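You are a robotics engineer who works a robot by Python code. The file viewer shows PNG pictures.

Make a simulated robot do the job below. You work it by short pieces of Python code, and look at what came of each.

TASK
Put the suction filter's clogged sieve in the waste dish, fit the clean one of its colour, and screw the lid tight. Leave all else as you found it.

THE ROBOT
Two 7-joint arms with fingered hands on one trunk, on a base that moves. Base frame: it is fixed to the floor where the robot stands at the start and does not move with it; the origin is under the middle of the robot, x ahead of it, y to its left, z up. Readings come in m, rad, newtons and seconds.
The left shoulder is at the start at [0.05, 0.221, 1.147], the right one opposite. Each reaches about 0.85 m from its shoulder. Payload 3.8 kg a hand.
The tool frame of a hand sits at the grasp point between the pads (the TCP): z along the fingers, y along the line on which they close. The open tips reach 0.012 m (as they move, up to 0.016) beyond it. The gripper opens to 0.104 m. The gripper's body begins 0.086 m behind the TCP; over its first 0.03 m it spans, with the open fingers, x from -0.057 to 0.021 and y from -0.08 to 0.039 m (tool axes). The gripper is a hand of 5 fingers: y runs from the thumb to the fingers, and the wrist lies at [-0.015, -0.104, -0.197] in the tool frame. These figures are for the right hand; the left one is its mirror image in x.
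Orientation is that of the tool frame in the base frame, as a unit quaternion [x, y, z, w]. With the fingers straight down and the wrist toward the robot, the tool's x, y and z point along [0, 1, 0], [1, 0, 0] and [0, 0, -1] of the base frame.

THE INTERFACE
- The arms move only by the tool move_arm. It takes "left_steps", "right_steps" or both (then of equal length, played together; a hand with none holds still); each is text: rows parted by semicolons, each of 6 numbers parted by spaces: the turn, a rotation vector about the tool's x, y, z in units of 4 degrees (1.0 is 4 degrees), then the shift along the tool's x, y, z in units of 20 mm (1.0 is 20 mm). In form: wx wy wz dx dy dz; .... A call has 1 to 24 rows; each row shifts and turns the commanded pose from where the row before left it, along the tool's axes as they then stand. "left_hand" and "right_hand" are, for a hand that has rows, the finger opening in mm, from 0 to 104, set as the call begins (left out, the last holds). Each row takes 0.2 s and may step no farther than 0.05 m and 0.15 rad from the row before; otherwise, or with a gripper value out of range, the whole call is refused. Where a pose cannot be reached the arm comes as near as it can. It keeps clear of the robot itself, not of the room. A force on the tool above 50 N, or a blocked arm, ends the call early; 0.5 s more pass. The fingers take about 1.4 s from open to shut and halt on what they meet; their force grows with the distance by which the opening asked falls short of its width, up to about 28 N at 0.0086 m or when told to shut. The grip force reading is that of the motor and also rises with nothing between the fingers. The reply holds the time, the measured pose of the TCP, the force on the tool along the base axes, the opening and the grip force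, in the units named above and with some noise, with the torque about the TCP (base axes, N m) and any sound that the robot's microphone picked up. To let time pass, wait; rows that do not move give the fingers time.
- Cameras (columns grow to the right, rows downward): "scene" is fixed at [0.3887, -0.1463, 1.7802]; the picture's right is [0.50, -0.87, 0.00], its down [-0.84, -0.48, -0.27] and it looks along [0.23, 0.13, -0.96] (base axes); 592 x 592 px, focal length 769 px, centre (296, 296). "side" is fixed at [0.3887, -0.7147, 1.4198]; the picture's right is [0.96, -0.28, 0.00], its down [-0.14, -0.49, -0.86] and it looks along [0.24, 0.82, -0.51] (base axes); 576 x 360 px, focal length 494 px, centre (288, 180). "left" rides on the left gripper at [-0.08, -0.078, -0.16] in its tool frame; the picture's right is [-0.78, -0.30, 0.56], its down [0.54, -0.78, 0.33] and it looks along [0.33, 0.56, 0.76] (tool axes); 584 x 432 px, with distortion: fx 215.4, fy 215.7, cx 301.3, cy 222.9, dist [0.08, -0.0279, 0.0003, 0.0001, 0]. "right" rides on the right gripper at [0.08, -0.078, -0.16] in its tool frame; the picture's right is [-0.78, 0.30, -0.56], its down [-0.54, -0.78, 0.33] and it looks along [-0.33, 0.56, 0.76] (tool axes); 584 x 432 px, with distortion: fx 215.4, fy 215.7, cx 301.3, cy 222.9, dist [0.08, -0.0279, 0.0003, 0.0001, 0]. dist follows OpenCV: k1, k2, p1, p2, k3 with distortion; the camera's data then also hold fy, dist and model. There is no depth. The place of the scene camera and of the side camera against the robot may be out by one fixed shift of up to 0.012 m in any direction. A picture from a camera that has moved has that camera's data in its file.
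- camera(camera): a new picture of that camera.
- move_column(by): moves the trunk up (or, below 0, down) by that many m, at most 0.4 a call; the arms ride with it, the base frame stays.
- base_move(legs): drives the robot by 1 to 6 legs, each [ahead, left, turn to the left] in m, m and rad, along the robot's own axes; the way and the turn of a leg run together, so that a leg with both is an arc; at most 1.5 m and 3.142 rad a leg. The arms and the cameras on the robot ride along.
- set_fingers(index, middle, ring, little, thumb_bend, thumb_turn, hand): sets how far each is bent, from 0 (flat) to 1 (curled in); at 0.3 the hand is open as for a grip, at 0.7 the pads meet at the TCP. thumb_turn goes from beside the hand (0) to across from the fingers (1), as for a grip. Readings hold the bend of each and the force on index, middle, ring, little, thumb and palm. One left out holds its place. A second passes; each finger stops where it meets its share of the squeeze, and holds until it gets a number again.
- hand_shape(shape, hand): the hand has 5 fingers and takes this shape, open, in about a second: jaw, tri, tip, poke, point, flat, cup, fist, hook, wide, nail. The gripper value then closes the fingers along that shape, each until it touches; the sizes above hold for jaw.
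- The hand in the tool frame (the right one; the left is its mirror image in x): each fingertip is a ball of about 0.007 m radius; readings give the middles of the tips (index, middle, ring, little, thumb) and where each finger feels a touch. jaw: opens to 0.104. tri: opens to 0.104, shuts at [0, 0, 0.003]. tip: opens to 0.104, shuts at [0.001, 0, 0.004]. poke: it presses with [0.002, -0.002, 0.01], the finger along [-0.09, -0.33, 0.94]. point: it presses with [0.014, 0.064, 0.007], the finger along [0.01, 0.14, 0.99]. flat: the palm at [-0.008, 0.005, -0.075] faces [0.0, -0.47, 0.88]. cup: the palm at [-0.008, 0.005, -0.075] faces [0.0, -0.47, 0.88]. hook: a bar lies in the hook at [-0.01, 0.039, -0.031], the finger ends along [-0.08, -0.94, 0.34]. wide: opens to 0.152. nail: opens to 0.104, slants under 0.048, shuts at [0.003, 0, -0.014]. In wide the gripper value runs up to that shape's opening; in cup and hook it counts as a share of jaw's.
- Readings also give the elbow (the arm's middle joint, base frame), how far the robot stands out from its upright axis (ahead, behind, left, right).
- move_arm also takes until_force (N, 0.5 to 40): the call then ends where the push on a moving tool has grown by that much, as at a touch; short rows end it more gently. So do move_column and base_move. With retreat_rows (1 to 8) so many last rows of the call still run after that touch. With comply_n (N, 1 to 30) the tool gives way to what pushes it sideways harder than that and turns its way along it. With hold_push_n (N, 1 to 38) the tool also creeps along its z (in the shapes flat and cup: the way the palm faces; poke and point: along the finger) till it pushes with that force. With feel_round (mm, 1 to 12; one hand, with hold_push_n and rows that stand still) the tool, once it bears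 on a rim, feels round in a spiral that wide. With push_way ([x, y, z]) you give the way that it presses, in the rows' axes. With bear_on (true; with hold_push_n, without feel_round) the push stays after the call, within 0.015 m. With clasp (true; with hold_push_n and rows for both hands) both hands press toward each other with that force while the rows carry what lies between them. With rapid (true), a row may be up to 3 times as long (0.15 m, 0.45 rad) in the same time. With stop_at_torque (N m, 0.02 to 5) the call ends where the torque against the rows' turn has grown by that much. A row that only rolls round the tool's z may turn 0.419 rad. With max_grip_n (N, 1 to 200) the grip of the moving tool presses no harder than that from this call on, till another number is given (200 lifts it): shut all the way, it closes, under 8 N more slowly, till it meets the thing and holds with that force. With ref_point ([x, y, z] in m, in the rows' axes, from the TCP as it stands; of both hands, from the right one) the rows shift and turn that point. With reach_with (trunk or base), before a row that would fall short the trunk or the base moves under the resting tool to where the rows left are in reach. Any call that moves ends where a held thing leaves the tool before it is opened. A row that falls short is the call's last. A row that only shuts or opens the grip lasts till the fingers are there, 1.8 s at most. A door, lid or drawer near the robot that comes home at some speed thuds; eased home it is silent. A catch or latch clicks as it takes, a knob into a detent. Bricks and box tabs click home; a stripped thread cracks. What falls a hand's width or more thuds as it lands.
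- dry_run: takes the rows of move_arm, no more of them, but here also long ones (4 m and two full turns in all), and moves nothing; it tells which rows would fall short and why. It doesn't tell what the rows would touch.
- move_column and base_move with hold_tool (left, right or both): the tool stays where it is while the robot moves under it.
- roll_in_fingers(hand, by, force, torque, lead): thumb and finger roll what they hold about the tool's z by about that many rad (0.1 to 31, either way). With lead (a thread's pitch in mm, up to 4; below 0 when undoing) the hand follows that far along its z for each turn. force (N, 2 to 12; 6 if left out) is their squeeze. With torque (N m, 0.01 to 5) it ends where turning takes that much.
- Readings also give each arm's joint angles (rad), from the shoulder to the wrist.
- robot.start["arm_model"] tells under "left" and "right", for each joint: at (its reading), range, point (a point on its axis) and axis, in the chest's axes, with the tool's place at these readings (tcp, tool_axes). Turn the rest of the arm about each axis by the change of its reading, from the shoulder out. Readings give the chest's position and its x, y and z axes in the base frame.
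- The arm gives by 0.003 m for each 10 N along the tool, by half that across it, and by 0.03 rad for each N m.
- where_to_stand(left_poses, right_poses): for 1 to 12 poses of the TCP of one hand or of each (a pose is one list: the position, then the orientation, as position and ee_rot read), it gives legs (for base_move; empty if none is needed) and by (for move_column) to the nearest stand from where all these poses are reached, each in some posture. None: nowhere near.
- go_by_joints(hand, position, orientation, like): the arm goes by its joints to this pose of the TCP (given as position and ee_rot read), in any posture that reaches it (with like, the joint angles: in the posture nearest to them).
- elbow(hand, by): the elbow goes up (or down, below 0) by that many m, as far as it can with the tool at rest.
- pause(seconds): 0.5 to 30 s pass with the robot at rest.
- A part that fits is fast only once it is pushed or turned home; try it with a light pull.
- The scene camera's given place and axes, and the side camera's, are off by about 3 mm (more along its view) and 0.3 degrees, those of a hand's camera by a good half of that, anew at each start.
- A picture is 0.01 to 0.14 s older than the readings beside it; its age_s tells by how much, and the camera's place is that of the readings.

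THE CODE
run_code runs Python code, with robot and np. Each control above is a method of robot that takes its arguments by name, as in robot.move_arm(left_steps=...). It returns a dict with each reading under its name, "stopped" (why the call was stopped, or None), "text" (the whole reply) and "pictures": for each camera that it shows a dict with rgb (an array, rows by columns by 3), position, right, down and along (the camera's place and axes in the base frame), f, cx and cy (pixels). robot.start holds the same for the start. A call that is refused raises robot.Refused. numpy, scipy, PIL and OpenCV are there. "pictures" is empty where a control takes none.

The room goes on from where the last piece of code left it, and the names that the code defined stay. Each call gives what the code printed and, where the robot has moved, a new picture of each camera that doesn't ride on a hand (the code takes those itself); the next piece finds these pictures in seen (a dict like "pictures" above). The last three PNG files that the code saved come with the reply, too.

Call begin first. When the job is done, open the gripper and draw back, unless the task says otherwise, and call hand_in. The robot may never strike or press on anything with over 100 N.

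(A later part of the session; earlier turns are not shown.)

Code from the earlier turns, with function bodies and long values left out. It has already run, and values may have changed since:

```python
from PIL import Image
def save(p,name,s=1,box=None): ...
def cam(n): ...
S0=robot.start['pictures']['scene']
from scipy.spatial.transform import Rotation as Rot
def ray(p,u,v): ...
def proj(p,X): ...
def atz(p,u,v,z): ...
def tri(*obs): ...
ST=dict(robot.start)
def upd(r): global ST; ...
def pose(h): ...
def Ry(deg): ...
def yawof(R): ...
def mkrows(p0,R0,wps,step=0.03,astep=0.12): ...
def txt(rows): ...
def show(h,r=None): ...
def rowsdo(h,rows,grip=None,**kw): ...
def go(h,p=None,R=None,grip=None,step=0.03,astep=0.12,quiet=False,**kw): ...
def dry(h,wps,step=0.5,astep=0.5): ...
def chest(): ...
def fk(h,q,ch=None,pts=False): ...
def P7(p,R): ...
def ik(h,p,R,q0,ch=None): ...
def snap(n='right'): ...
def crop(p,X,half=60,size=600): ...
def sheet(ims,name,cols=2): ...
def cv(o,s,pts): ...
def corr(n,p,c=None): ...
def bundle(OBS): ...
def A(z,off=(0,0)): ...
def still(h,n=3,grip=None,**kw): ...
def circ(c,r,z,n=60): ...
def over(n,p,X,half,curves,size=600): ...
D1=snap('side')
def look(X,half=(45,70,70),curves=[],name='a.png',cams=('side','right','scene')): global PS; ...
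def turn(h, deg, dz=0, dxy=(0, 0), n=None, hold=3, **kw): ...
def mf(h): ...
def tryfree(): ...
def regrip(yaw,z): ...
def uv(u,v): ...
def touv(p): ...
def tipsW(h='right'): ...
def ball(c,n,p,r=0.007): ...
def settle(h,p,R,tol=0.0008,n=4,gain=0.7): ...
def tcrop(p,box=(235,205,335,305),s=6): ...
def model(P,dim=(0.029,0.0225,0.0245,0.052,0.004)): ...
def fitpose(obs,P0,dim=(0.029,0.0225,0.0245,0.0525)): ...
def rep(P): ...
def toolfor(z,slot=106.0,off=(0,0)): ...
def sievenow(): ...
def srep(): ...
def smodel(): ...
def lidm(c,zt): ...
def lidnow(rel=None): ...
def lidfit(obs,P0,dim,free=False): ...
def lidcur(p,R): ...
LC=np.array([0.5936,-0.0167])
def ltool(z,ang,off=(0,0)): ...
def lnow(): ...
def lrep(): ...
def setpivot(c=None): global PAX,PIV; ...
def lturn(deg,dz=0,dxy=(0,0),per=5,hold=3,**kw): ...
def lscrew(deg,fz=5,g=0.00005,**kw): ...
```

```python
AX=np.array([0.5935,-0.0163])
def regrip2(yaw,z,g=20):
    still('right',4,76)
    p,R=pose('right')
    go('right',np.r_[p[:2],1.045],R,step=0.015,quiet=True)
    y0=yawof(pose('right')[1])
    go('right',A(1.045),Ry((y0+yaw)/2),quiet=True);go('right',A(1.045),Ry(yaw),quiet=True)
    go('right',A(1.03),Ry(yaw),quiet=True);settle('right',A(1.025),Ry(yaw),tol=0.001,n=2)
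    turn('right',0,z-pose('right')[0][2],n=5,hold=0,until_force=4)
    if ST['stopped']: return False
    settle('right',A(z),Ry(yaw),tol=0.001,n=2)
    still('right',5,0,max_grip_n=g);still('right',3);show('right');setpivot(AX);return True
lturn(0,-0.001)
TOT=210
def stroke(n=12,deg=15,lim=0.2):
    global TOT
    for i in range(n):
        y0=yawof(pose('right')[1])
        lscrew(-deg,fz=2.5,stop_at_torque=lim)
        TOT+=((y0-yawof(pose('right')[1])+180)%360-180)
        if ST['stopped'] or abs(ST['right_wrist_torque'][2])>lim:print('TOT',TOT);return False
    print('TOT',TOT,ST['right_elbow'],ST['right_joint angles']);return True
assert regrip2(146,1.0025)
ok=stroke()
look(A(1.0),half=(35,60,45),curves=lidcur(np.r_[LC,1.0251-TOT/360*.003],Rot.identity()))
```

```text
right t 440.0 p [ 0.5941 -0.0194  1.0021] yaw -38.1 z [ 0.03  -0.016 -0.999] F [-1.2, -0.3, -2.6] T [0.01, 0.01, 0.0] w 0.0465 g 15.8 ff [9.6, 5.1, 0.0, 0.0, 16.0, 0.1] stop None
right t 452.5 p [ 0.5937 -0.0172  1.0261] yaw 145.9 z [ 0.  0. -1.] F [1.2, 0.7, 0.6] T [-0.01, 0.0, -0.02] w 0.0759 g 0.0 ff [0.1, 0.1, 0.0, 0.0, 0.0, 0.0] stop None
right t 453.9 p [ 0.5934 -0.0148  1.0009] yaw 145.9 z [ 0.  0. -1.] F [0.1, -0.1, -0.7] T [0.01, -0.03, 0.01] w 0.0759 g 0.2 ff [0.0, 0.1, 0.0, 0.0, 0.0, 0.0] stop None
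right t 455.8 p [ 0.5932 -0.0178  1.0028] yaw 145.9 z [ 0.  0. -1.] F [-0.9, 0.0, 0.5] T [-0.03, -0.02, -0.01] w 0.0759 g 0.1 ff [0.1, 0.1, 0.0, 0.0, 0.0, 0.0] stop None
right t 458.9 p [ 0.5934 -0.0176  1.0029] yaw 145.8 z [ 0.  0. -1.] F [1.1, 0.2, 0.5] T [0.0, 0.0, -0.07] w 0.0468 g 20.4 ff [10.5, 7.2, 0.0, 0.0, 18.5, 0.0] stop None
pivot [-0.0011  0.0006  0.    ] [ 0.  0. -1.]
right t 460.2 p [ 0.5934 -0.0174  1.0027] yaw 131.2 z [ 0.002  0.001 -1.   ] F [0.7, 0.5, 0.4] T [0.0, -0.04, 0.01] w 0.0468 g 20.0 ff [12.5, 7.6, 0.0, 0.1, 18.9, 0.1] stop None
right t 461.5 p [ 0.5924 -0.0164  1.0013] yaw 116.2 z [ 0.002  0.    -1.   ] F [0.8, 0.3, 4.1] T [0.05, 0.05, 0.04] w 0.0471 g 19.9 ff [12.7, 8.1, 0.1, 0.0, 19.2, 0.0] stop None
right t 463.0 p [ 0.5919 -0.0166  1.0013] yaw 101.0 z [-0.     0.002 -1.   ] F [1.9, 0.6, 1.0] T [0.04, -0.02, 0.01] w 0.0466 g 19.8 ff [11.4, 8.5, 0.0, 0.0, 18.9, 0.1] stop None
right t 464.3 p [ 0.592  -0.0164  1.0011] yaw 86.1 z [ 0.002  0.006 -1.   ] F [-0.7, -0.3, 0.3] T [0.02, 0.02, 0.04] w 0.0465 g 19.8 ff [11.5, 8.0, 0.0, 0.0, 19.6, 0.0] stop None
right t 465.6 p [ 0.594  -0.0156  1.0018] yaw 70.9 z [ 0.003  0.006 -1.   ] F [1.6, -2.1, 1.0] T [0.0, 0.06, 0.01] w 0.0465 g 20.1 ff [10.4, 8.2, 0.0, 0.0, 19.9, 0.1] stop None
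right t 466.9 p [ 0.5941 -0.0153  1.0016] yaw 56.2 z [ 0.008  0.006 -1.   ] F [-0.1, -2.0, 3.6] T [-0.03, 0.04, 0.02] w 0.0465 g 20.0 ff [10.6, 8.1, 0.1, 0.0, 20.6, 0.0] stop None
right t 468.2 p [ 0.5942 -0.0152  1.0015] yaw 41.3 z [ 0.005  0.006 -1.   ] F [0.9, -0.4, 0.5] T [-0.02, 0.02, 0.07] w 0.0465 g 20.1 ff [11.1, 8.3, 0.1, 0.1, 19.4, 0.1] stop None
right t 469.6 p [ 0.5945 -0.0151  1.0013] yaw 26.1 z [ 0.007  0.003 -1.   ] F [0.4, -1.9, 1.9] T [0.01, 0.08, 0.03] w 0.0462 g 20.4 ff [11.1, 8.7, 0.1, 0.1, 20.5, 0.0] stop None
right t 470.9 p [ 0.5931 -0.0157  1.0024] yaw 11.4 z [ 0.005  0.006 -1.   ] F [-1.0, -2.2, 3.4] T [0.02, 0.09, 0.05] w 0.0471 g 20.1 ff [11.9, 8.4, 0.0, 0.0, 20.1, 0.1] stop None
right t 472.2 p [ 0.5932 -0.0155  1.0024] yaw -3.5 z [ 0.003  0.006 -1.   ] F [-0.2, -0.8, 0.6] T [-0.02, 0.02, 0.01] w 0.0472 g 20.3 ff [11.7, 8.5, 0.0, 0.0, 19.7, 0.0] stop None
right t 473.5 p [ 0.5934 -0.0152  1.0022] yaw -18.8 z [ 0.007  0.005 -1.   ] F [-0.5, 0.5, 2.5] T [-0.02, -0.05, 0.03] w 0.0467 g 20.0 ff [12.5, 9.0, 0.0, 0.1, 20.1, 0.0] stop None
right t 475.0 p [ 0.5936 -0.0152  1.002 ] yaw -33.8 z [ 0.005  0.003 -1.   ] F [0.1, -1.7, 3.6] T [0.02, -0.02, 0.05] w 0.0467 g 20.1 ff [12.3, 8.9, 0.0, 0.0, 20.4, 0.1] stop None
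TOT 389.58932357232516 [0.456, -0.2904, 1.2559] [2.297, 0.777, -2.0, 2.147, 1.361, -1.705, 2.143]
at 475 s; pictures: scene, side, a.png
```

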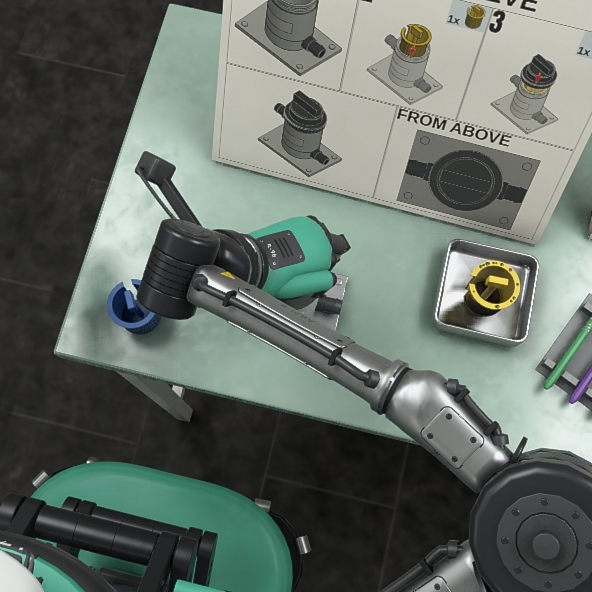

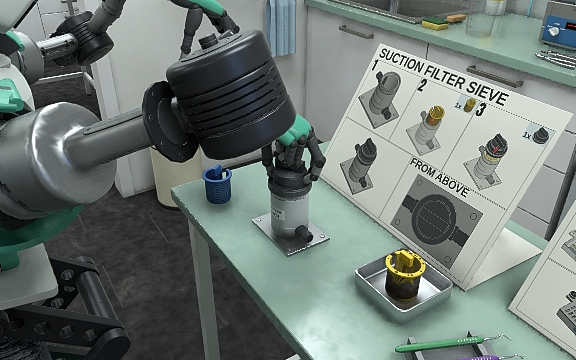

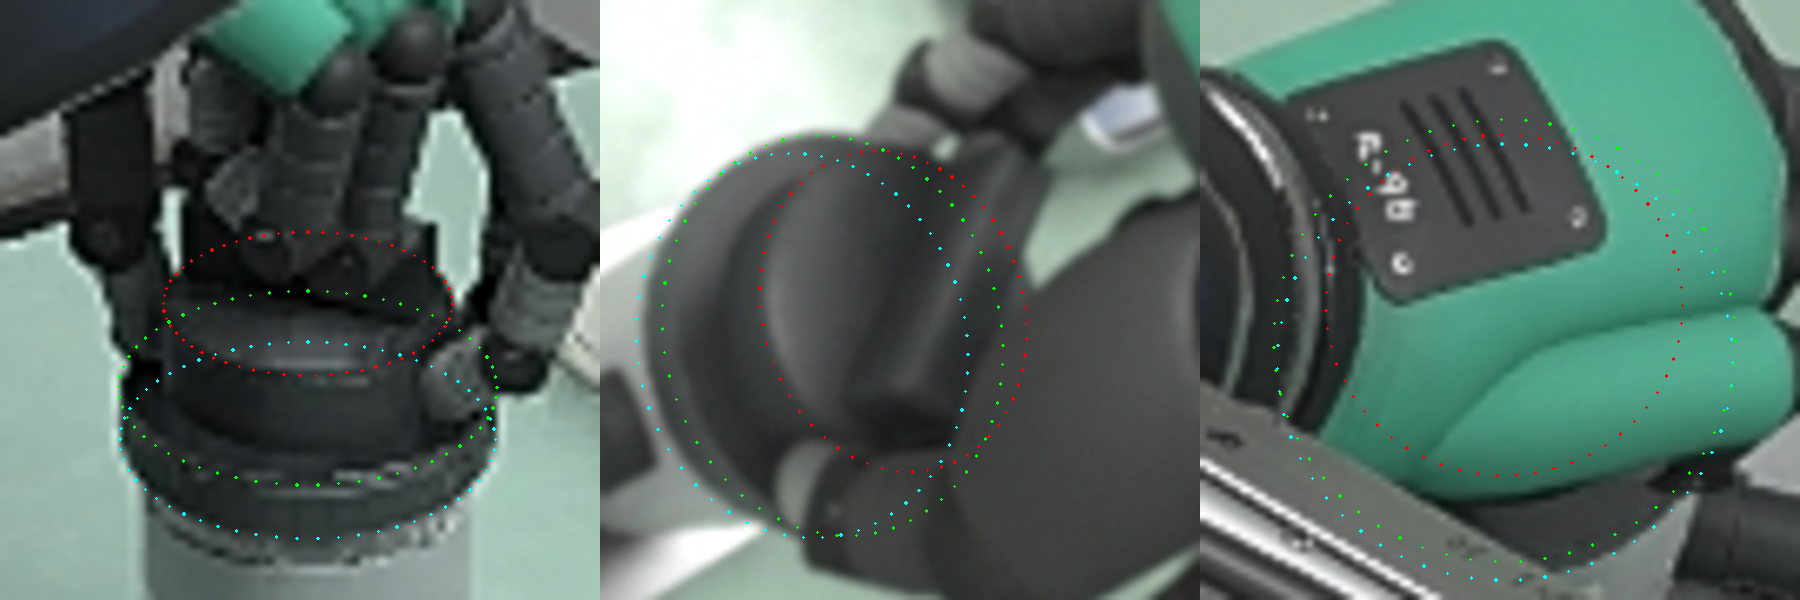

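```python
import io,contextlib
def zgrip(): return 1.0251-TOT/360*.003-0.021
for k in range(2):
    buf=io.StringIO()
    with contextlib.redirect_stdout(buf):
        g=regrip2(146,zgrip())
        ok=g and stroke()
    ls=buf.getvalue().strip().split('\n')
    print('\n'.join(ls if not ok else ls[3:4]+ls[5::3]+ls[-1:]))
    if not ok:break
look(A(1.0),half=(35,60,45),curves=lidcur(np.r_[LC,1.0251-TOT/360*.003],Rot.identity()))
```

```text
right t 495.2 p [ 0.5945 -0.0174  1.0013] yaw 145.8 z [ 0.003  0.004 -1.   ] F [-0.7, -1.7, -0.3] T [-0.03, -0.01, 0.04] w 0.0472 g 20.0 ff [10.4, 7.7, 0.0, 0.0, 19.6, 0.1] stop None
right t 496.5 p [ 0.5945 -0.0175  1.0013] yaw 131.1 z [ 0.  0. -1.] F [-1.9, 0.4, -0.2] T [0.02, -0.02, 0.04] w 0.0471 g 20.3 ff [11.3, 8.2, 0.1, 0.0, 18.9, 0.1] stop None
right t 501.2 p [ 0.5931 -0.0177  1.0005] yaw 86.0 z [ 0.004  0.002 -1.   ] F [0.1, -0.7, 3.5] T [-0.02, -0.01, 0.03] w 0.0469 g 19.6 ff [11.3, 9.4, 0.0, 0.0, 19.9, 0.0] stop None
right t 505.1 p [ 0.5927 -0.0172  1.0002] yaw 41.0 z [ 0.005 -0.004 -1.   ] F [0.5, -0.2, 3.1] T [0.01, 0.02, 0.02] w 0.0469 g 20.5 ff [11.7, 9.2, 0.0, 0.1, 19.5, 0.0] stop None
right t 509.1 p [ 0.5928 -0.0153  0.9995] yaw -4.3 z [ 0.003 -0.003 -1.   ] F [1.7, -2.0, 3.8] T [0.0, 0.04, 0.04] w 0.047 g 19.0 ff [11.2, 8.7, 0.0, 0.0, 19.3, 0.0] stop None
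TOT 569.5883422707337 [0.4628, -0.2929, 1.2367] [2.147, 0.798, -1.885, 2.14, 1.29, -1.784, 2.133]
TOT 569.5883422707337 [0.4628, -0.2929, 1.2367] [2.147, 0.798, -1.885, 2.14, 1.29, -1.784, 2.133]
right t 531.3 p [ 0.5948 -0.0162  0.9983] yaw 146.1 z [-0.002 -0.001 -1.   ] F [2.1, -1.9, 2.3] T [0.0, 0.06, 0.02] w 0.0475 g 19.7 ff [12.5, 6.9, 0.0, 0.0, 19.5, 0.0] stop None
right t 532.6 p [ 0.5945 -0.0164  0.9982] yaw 130.9 z [-0.006 -0.002 -1.   ] F [2.9, -1.1, 1.0] T [-0.02, 0.03, 0.04] w 0.0473 g 20.1 ff [11.5, 6.2, 0.0, 0.1, 19.7, 0.0] stop None
right t 536.7 p [ 0.5938 -0.0166  0.9998] yaw 86.2 z [-0.002  0.002 -1.   ] F [1.8, 0.9, 1.0] T [0.08, -0.01, 0.0] w 0.0476 g 20.6 ff [13.0, 7.8, 0.0, 0.0, 18.6, 0.0] stop None
right t 540.8 p [ 0.5936 -0.0158  0.999 ] yaw 41.0 z [ 0.003  0.003 -1.   ] F [-0.4, 0.6, 1.5] T [0.04, 0.0, -0.03] w 0.0472 g 19.9 ff [12.8, 7.2, 0.0, 0.0, 18.2, 0.0] stop None
right t 545.2 p [ 0.5909 -0.0159  0.9977] yaw -3.8 z [-0.001  0.001 -1.   ] F [2.7, 0.1, 2.3] T [-0.01, -0.05, -0.01] w 0.0471 g 20.4 ff [11.3, 9.4, 0.0, 0.1, 17.1, 0.0] stop None
TOT 749.5342304431376 [0.4682, -0.2967, 1.2173] [1.988, 0.829, -1.761, 2.142, 1.206, -1.841, 2.11]
TOT 749.5342304431376 [0.4682, -0.2967, 1.2173] [1.988, 0.829, -1.761, 2.142, 1.206, -1.841, 2.11]
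at 548 s; pictures: scene, side, a.png
```

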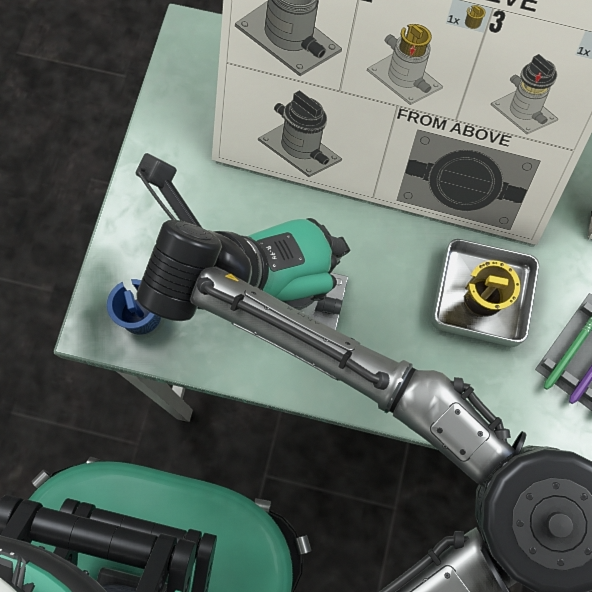

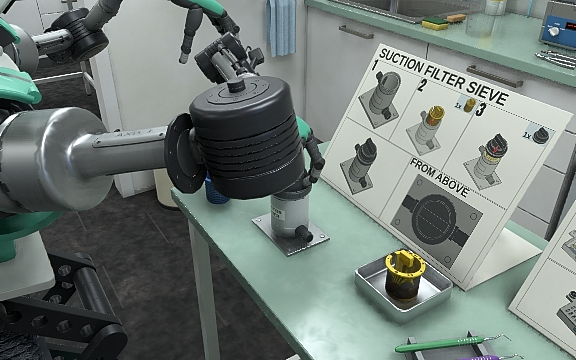

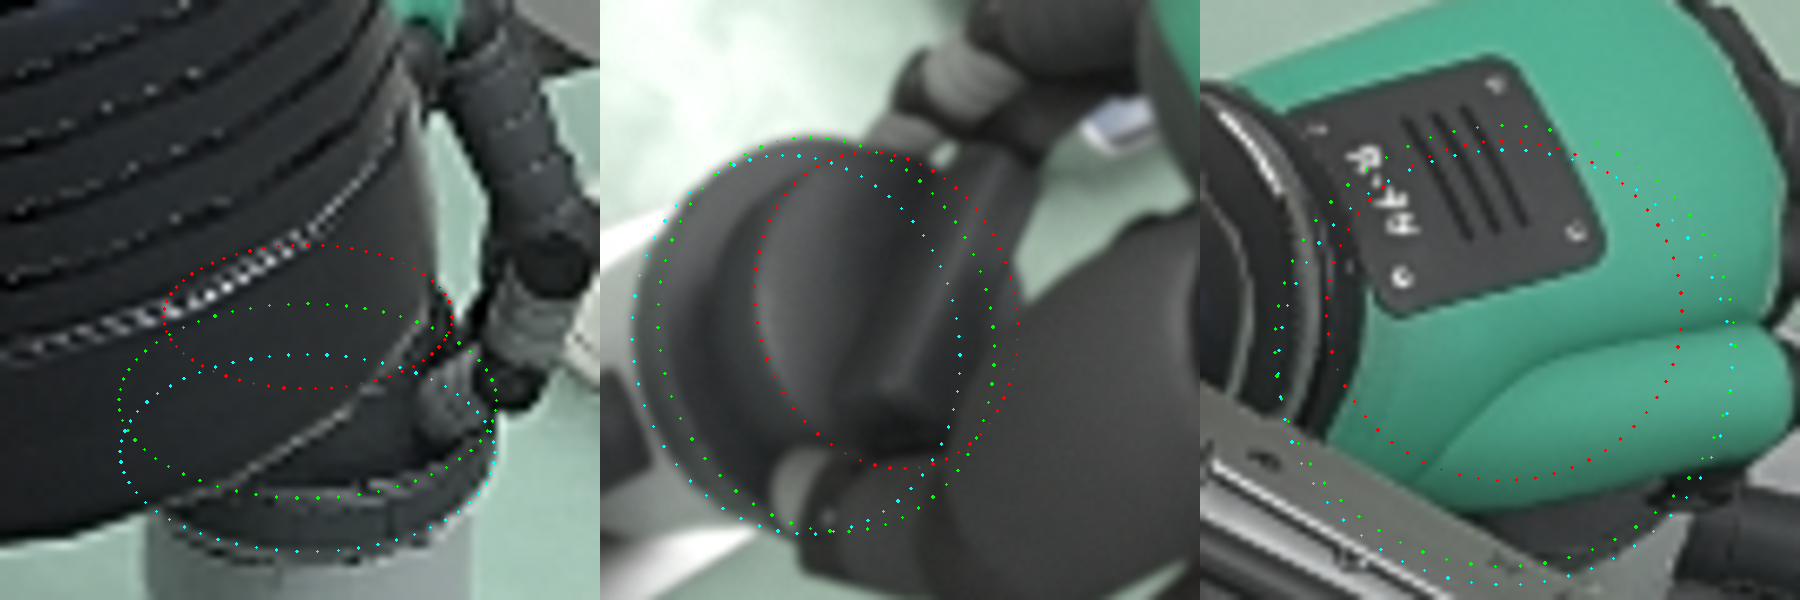

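```python
buf=io.StringIO()
with contextlib.redirect_stdout(buf):
    g=regrip2(146,zgrip())
    ok=g and stroke(13)
ls=buf.getvalue().strip().split('\n')
print('\n'.join(ls[3:]))
look(A(1.0),half=(35,60,45),curves=lidcur(np.r_[LC,1.0251-TOT/360*.003],Rot.identity()))
```

```text
right t 566.7 p [ 0.5938 -0.0159  0.9973] yaw 146.2 z [-0.001  0.002 -1.   ] F [0.5, 0.8, 1.1] T [0.01, 0.06, 0.02] w 0.0462 g 20.4 ff [12.4, 8.1, 0.1, 0.0, 20.0, 0.0] stop None
pivot [ 0.0005  0.     -0.    ] [-0.0009  0.0018 -1.    ]
right t 568.2 p [ 0.5938 -0.0157  0.9972] yaw 130.9 z [-0.003  0.001 -1.   ] F [1.6, 2.4, 1.9] T [0.03, 0.02, 0.06] w 0.046 g 19.8 ff [11.9, 7.9, 0.0, 0.0, 19.4, 0.0] stop None
right t 569.4 p [ 0.5938 -0.0158  0.9971] yaw 116.0 z [-0.002  0.001 -1.   ] F [1.3, 0.8, 1.0] T [0.0, 0.03, 0.07] w 0.0458 g 19.9 ff [12.1, 8.3, 0.0, 0.1, 19.5, 0.0] stop None
right t 570.9 p [ 0.5931 -0.0157  0.9976] yaw 101.0 z [ 0.002  0.004 -1.   ] F [2.3, 2.1, 1.2] T [-0.02, 0.02, 0.04] w 0.0464 g 20.1 ff [12.5, 8.1, 0.0, 0.1, 19.2, 0.1] stop None
right t 572.2 p [ 0.5935 -0.0158  0.9974] yaw 86.0 z [ 0.002  0.006 -1.   ] F [0.9, 0.8, 3.1] T [0.02, 0.02, 0.05] w 0.0461 g 19.7 ff [13.9, 8.3, 0.0, 0.0, 19.6, 0.0] stop None
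right t 573.5 p [ 0.5934 -0.0159  0.9972] yaw 70.9 z [ 0.001  0.008 -1.   ] F [1.4, -0.1, 3.4] T [0.0, 0.06, 0.02] w 0.0461 g 20.1 ff [13.6, 8.8, 0.0, 0.0, 20.1, 0.0] stop None
right t 574.8 p [ 0.5934 -0.0161  0.9971] yaw 56.1 z [ 0.006  0.005 -1.   ] F [2.4, 1.7, 3.1] T [0.05, 0.04, 0.03] w 0.0461 g 20.0 ff [13.7, 9.0, 0.0, 0.0, 20.2, 0.0] stop None
right t 576.1 p [ 0.5934 -0.0162  0.9971] yaw 41.1 z [ 0.007  0.001 -1.   ] F [3.4, -0.2, 1.3] T [0.06, 0.01, 0.01] w 0.0458 g 20.2 ff [13.6, 9.0, 0.0, 0.1, 19.7, 0.0] stop None
right t 577.4 p [ 0.5938 -0.0149  0.9966] yaw 25.7 z [ 0.005  0.004 -1.   ] F [1.7, 2.1, 2.5] T [-0.03, 0.08, -0.02] w 0.046 g 19.5 ff [12.6, 9.3, 0.0, 0.1, 19.6, 0.0] stop None
right t 578.9 p [ 0.5938 -0.015   0.9965] yaw 10.9 z [ 0.004 -0.001 -1.   ] F [3.6, 0.8, 2.6] T [-0.01, 0.08, -0.01] w 0.0462 g 20.5 ff [12.8, 9.5, 0.1, 0.0, 19.9, 0.0] stop None
right t 580.2 p [ 0.5939 -0.0153  0.9963] yaw -4.1 z [ 0.002  0.004 -1.   ] F [2.9, 0.4, 3.7] T [0.01, -0.03, 0.03] w 0.0464 g 20.4 ff [13.6, 8.9, 0.0, 0.1, 19.0, 0.0] stop None
right t 581.5 p [ 0.5935 -0.0162  0.9973] yaw -18.8 z [ 0.003  0.002 -1.   ] F [1.8, 0.5, 1.3] T [0.03, 0.06, -0.03] w 0.0464 g 20.3 ff [12.7, 8.5, 0.0, 0.0, 19.2, 0.0] stop None
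right t 582.8 p [ 0.5933 -0.0164  0.9972] yaw -34.0 z [-0.001 -0.007 -1.   ] F [2.8, 0.3, 1.7] T [0.03, 0.04, 0.04] w 0.0464 g 19.0 ff [13.0, 8.1, 0.0, 0.0, 19.2, 0.0] stop None
right t 584.1 p [ 0.5932 -0.0164  0.997 ] yaw -49.0 z [ 0.001  0.003 -1.   ] F [1.6, 1.0, 1.8] T [0.02, 0.02, 0.04] w 0.0468 g 20.0 ff [12.6, 8.4, 0.1, 0.1, 19.2, 0.0] stop None
TOT 944.7752449242998 [0.4695, -0.2685, 1.2464] [2.157, 0.712, -1.918, 2.044, 1.408, -1.855, 2.363]
at 584 s; pictures: scene, side, a.png
```

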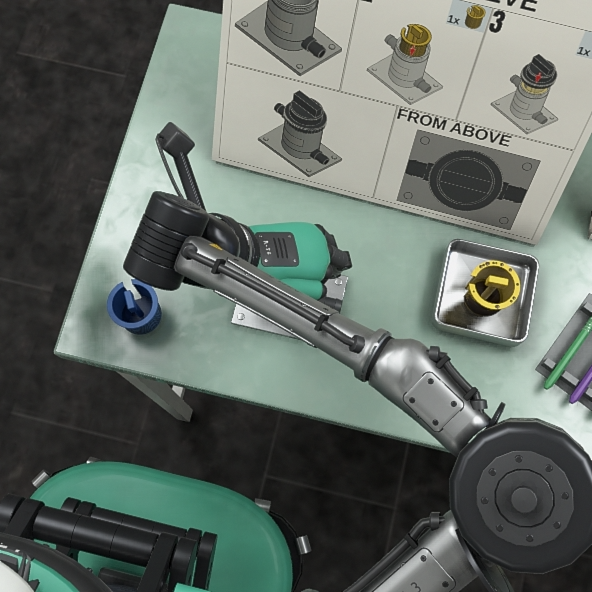

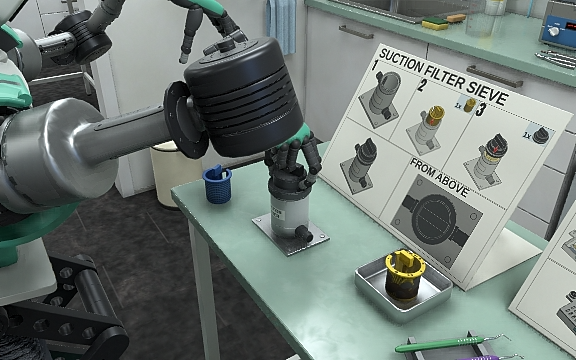

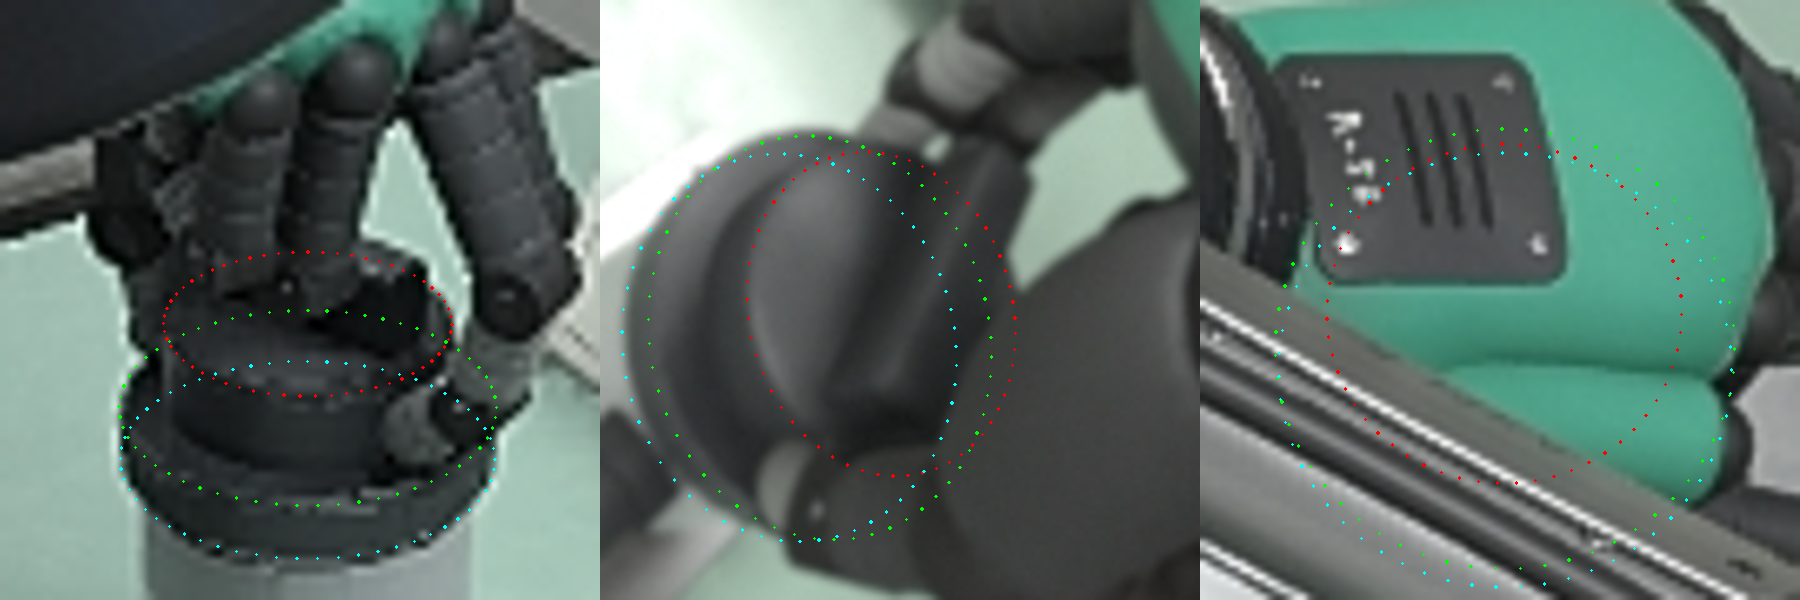

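```python
assert regrip2(146,zgrip(),g=200)
ok=stroke(6,15,0.15)
if ok: ok=stroke(14,7.5,0.15)
look(A(1.0),half=(35,60,45),curves=lidcur(np.r_[LC,1.0161],Rot.identity()))
```

```text
right t 597.2 p [ 0.5937 -0.017   1.025 ] yaw 146.2 z [-0.     0.004 -1.   ] F [0.7, 1.1, -1.2] T [-0.05, 0.04, 0.0] w 0.0767 g 0.2 ff [0.1, 0.0, 0.0, 0.0, 0.0, 0.0] stop None
right t 598.9 p [ 0.5925 -0.0175  0.9975] yaw 146.2 z [-0.     0.004 -1.   ] F [-0.3, 0.2, 0.0] T [-0.02, 0.01, -0.01] w 0.0767 g 0.0 ff [0.0, 0.0, 0.1, 0.1, 0.0, 0.0] stop None
right t 601.2 p [ 0.5925 -0.0157  0.9963] yaw 146.1 z [ 0.  0. -1.] F [0.7, 1.0, -0.1] T [0.02, 0.0, 0.02] w 0.0767 g 0.2 ff [0.1, 0.0, 0.0, 0.1, 0.0, 0.0] stop None
right t 604.4 p [ 0.5923 -0.016   0.9964] yaw 146.1 z [ 0.001 -0.002 -1.   ] F [0.5, -1.6, 0.9] T [0.01, 0.01, -0.01] w 0.0425 g 27.7 ff [15.2, 12.6, 0.1, 0.0, 27.7, 0.1] stop None
pivot [-0.0004 -0.0012  0.    ] [ 0.0009 -0.0018 -1.    ]
right t 605.7 p [ 0.5921 -0.0159  0.9963] yaw 130.9 z [-0.004 -0.001 -1.   ] F [-2.0, -1.0, 0.4] T [0.03, 0.03, 0.05] w 0.0423 g 28.0 ff [14.9, 13.3, 0.0, 0.0, 27.5, 0.1] stop None
right t 607.0 p [ 0.5923 -0.0155  0.9962] yaw 115.9 z [-0.002  0.002 -1.   ] F [-1.7, -0.8, 0.5] T [0.01, 0.02, 0.0] w 0.0423 g 28.1 ff [15.0, 13.0, 0.1, 0.0, 27.5, 0.0] stop None
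right t 608.3 p [ 0.5915 -0.0152  0.996 ] yaw 100.7 z [-0.004 -0.    -1.   ] F [-1.7, 0.2, 2.3] T [-0.02, 0.06, 0.06] w 0.0425 g 27.8 ff [16.9, 13.0, 0.0, 0.1, 27.4, 0.0] stop None
right t 609.9 p [ 0.5927 -0.0149  0.9958] yaw 85.9 z [-0.004  0.002 -1.   ] F [-1.4, 0.4, 3.5] T [0.02, -0.01, 0.0] w 0.0423 g 28.4 ff [16.8, 14.2, 0.1, 0.0, 27.8, 0.0] stop None
right t 611.4 p [ 0.5928 -0.0147  0.9958] yaw 70.9 z [ 0.  0. -1.] F [-4.9, 2.2, 3.4] T [0.09, 0.01, 0.06] w 0.042 g 27.8 ff [16.3, 15.0, 0.0, 0.1, 28.3, 0.0] stop None
right t 612.7 p [ 0.5931 -0.0146  0.9957] yaw 55.8 z [-0.005  0.004 -1.   ] F [-3.2, 3.4, 3.1] T [0.03, -0.06, 0.05] w 0.042 g 28.4 ff [15.4, 15.8, 0.1, 0.0, 27.6, 0.0] stop None
TOT 1035.0145625325385 [0.3901, -0.3994, 1.1954] [2.192, 1.267, -1.976, 2.173, 1.588, -0.908, 0.234]
right t 613.8 p [ 0.5932 -0.0145  0.9957] yaw 48.4 z [ 0.002  0.006 -1.   ] F [-2.5, 4.1, 1.3] T [0.0, -0.02, 0.05] w 0.042 g 28.2 ff [15.3, 14.6, 0.1, 0.1, 27.3, 0.1] stop None
right t 614.9 p [ 0.5927 -0.0138  0.9951] yaw 41.2 z [ 0.002  0.005 -1.   ] F [-1.5, 1.8, 2.7] T [0.02, 0.0, 0.04] w 0.042 g 27.6 ff [14.6, 14.8, 0.0, 0.0, 27.3, 0.0] stop None
right t 616.0 p [ 0.593  -0.0138  0.995 ] yaw 33.5 z [ 0.004  0.003 -1.   ] F [-1.8, 2.2, 3.6] T [0.01, -0.02, 0.09] w 0.042 g 27.4 ff [15.3, 13.8, 0.0, 0.0, 27.5, 0.0] stop None
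right t 617.5 p [ 0.5943 -0.014   0.9951] yaw 26.0 z [ 0.007  0.003 -1.   ] F [-0.9, 1.1, 3.0] T [0.0, 0.0, 0.07] w 0.0417 g 27.9 ff [14.5, 14.7, 0.0, 0.0, 27.6, 0.0] stop None
right t 618.8 p [ 0.5934 -0.0139  0.9949] yaw 19.0 z [ 0.005  0.004 -1.   ] F [-0.9, 2.3, 0.8] T [-0.04, 0.03, 0.26] w 0.0417 g 28.3 ff [14.6, 12.4, 0.1, 0.1, 26.3, 0.1] stop stopped in row 4 (right hand): the torque grew by the amount asked; the commanded pose is now the measured one
TOT 1071.8616419885823
at 619 s; pictures: scene, side, a.png
```

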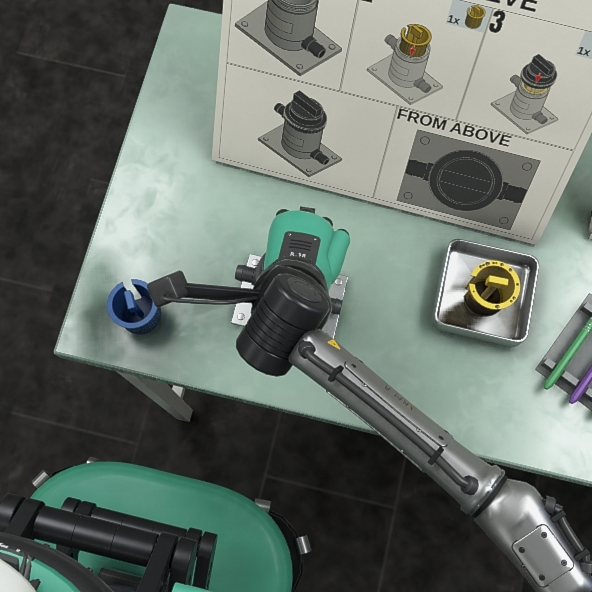

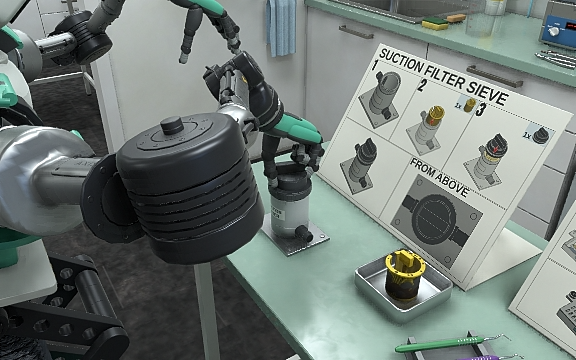

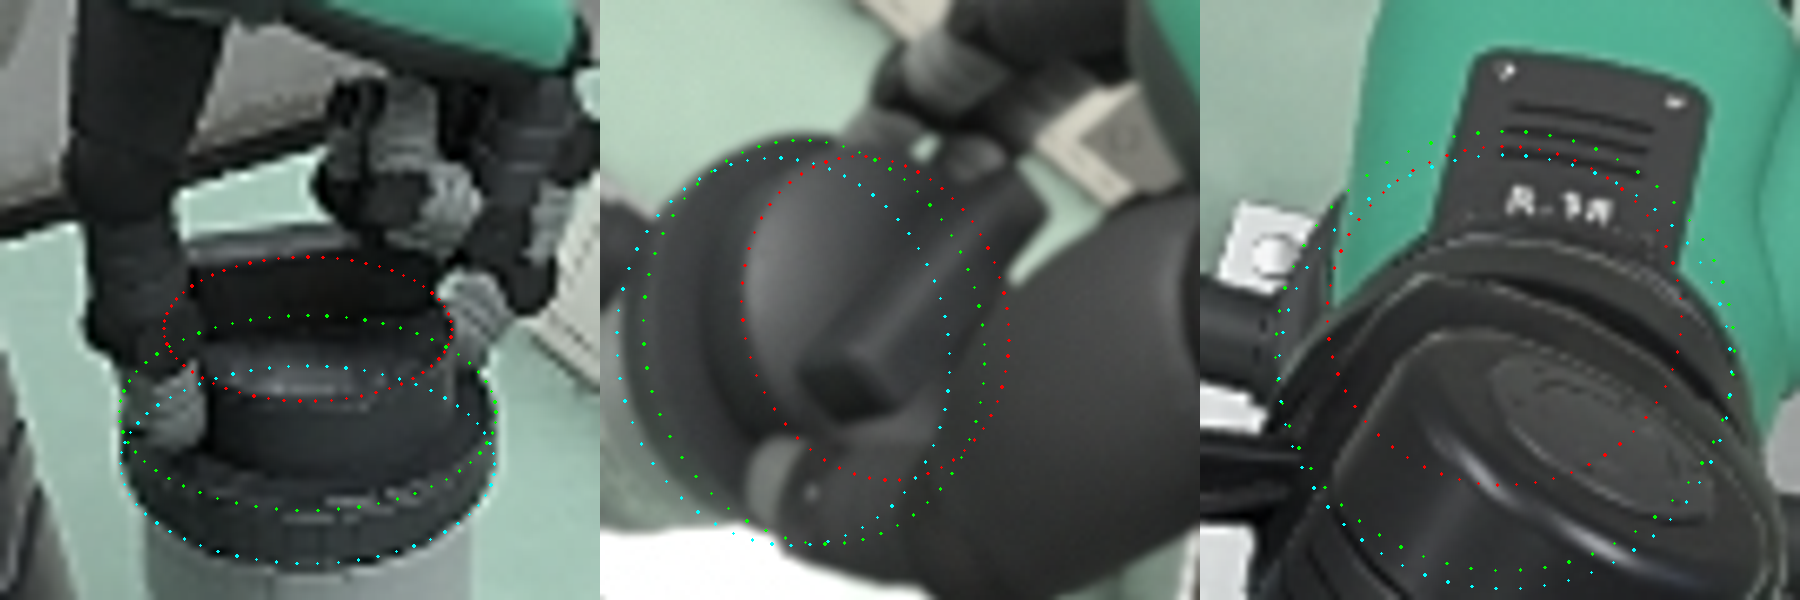

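```python
H0=snap();Y0=yawof(pose('right')[1]);CUR=[]
def tz(n=4):
    v=[]
    for i in range(n): snap('side');v.append(ST['right_wrist_torque'][2])
    return np.mean(v)
for i in range(16):
    with contextlib.redirect_stdout(io.StringIO()):
        lturn(-2,-0.00002,hold=3)
    t=ST['right_wrist_torque'][2];print('%.1f'%(Y0-yawof(pose('right')[1])),t,ST['right_wrist_torque'],mf('right'),ST['right_finger forces'],ST['stopped'],[l for l in ST['text'].split('\n') if 'sound' in l.lower()])
    if t>0.55 or ST['stopped']:break
H1=snap()
sheet([tcrop(H0,(230,195,350,315),5),tcrop(H1,(230,195,350,315),5)],'a.png')
```

```text
2.0 0.31 [-0.03, 0.03, 0.31] [-0.31  0.31  0.93] [14.2, 13.4, 0.1, 0.1, 26.8, 0.0] None []
3.9 0.35 [-0.03, 0.02, 0.35] [-0.08  0.18  0.89] [14.4, 14.0, 0.0, 0.0, 27.0, 0.0] None []
5.7 0.34 [0.02, 0.01, 0.34] [0.23 0.08 0.8 ] [14.3, 13.9, 0.2, 0.0, 27.2, 0.0] None []
7.7 0.35 [0.0, -0.03, 0.35] [-0.08 -0.95  0.75] [14.9, 13.5, 0.0, 0.1, 27.4, 0.0] None []
9.6 0.36 [-0.01, 0.0, 0.36] [-0.19 -1.27  0.78] [14.8, 13.3, 0.0, 0.0, 27.2, 0.0] None []
11.6 0.51 [0.03, -0.02, 0.51] [-0.46  0.51  0.79] [16.2, 13.9, 0.0, 0.1, 27.4, 0.0] None []
13.1 0.71 [0.03, 0.05, 0.71] [0.   2.34 0.54] [18.1, 14.7, 0.0, 0.0, 27.7, 0.0] None []
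at 625 s; pictures: scene, side, a.png
```

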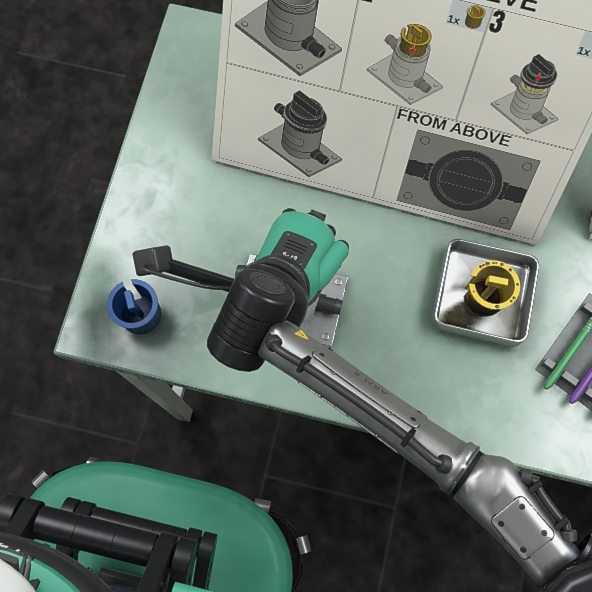

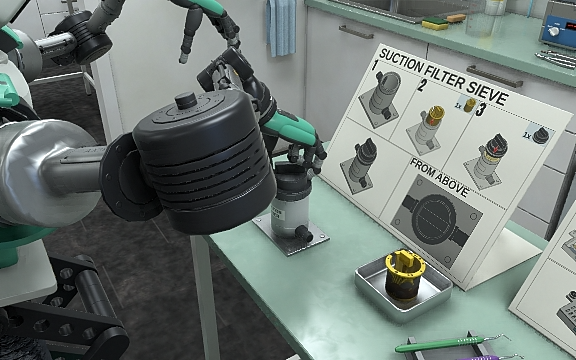

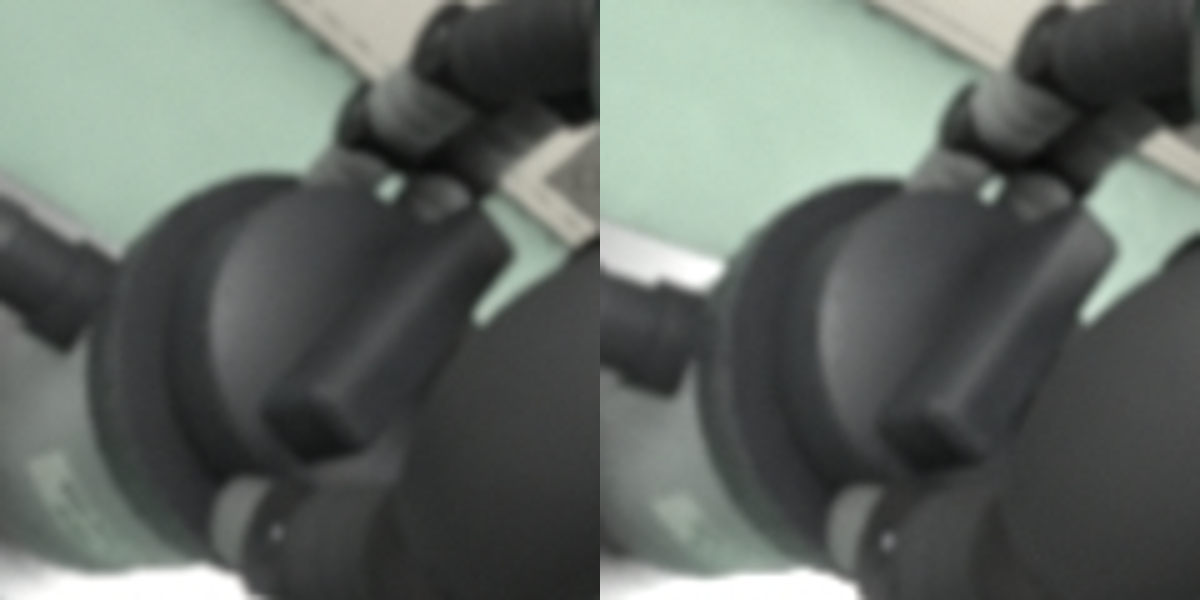

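```python
lturn(1.5,hold=2)
still('right',5,78);show('right')
p,R=pose('right')
go('right',np.r_[p[:2],1.06],R,step=0.012)
go('right',np.r_[p[:2],1.12],Ry(16))
go('right',np.r_[uv(0.44,-0.33),1.14],Ry(16))
upd(robot.hand_shape(shape='jaw',hand='right'));still('right',3,104)
upd(robot.pause(seconds=2))
F={n:snap(n) for n in('scene','side','right')}
show('right');print(ST['right_elbow'])
sheet([over('side',D1,A(.96),50,[]),over('side',F['side'],A(.96),50,[]),over('scene',S0,A(.95),65,[]),over('scene',F['scene'],A(.95),65,[])],'a.png')
d=np.abs(F['scene']['rgb'].astype(int)-S0['rgb'].astype(int)).clip(0,255)
sheet([Image.fromarray(S0['rgb']),Image.fromarray(F['scene']['rgb']),Image.fromarray((d*2).clip(0,255).astype(np.uint8))],'b.png',3)
save(F['right'],'r.png',2)
```

```text
right t 626.0 p [ 0.5947 -0.0137  0.995 ] yaw 7.1 z [ 0.007  0.005 -1.   ] F [0.7, 2.1, 1.5] T [0.03, 0.07, 0.64] w 0.0413 g 28.3 ff [17.4, 14.1, 0.0, 0.1, 27.1, 0.1] stop None
right t 628.4 p [ 0.5948 -0.014   0.9952] yaw 6.0 z [ 0.01   0.002 -1.   ] F [-0.2, 1.0, 0.7] T [-0.01, 0.02, 0.0] w 0.0789 g 0.0 ff [0.0, 0.0, 0.1, 0.0, 0.1, 0.0] stop None
right t 630.0 p [ 0.5953 -0.0152  1.0603] yaw 6.0 z [ 0.01   0.002 -1.   ] F [0.6, -0.3, 0.5] T [-0.01, 0.01, 0.0] w 0.0789 g 0.1 ff [0.0, 0.0, 0.0, 0.0, 0.0, 0.0] stop None
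right t 630.9 p [ 0.5958 -0.0139  1.1211] yaw 16.3 z [-0.005  0.004 -1.   ] F [1.2, -0.1, -0.1] T [0.0, -0.02, 0.0] w 0.0789 g 0.1 ff [0.0, 0.1, 0.0, 0.1, 0.0, 0.0] stop None
right t 633.4 p [ 0.5135 -0.193   1.1388] yaw 15.8 z [-0.002 -0.003 -1.   ] F [-0.6, -0.4, -0.2] T [0.01, 0.0, -0.02] w 0.0789 g 0.0 ff [0.0, 0.0, 0.0, 0.1, 0.0, 0.0] stop None
right t 637.2 p [ 0.5138 -0.193   1.1386] yaw 15.8 z [-0.005 -0.004 -1.   ] F [0.0, -0.1, 0.7] T [-0.03, 0.01, 0.0] w 0.0981 g 0.0 ff [0.1, 0.0, 0.0, 0.0, 0.0, 0.0] stop None
[0.2797, -0.4524, 1.1307]
at 638 s; pictures: scene, side, a.png, b.png, r.png
```

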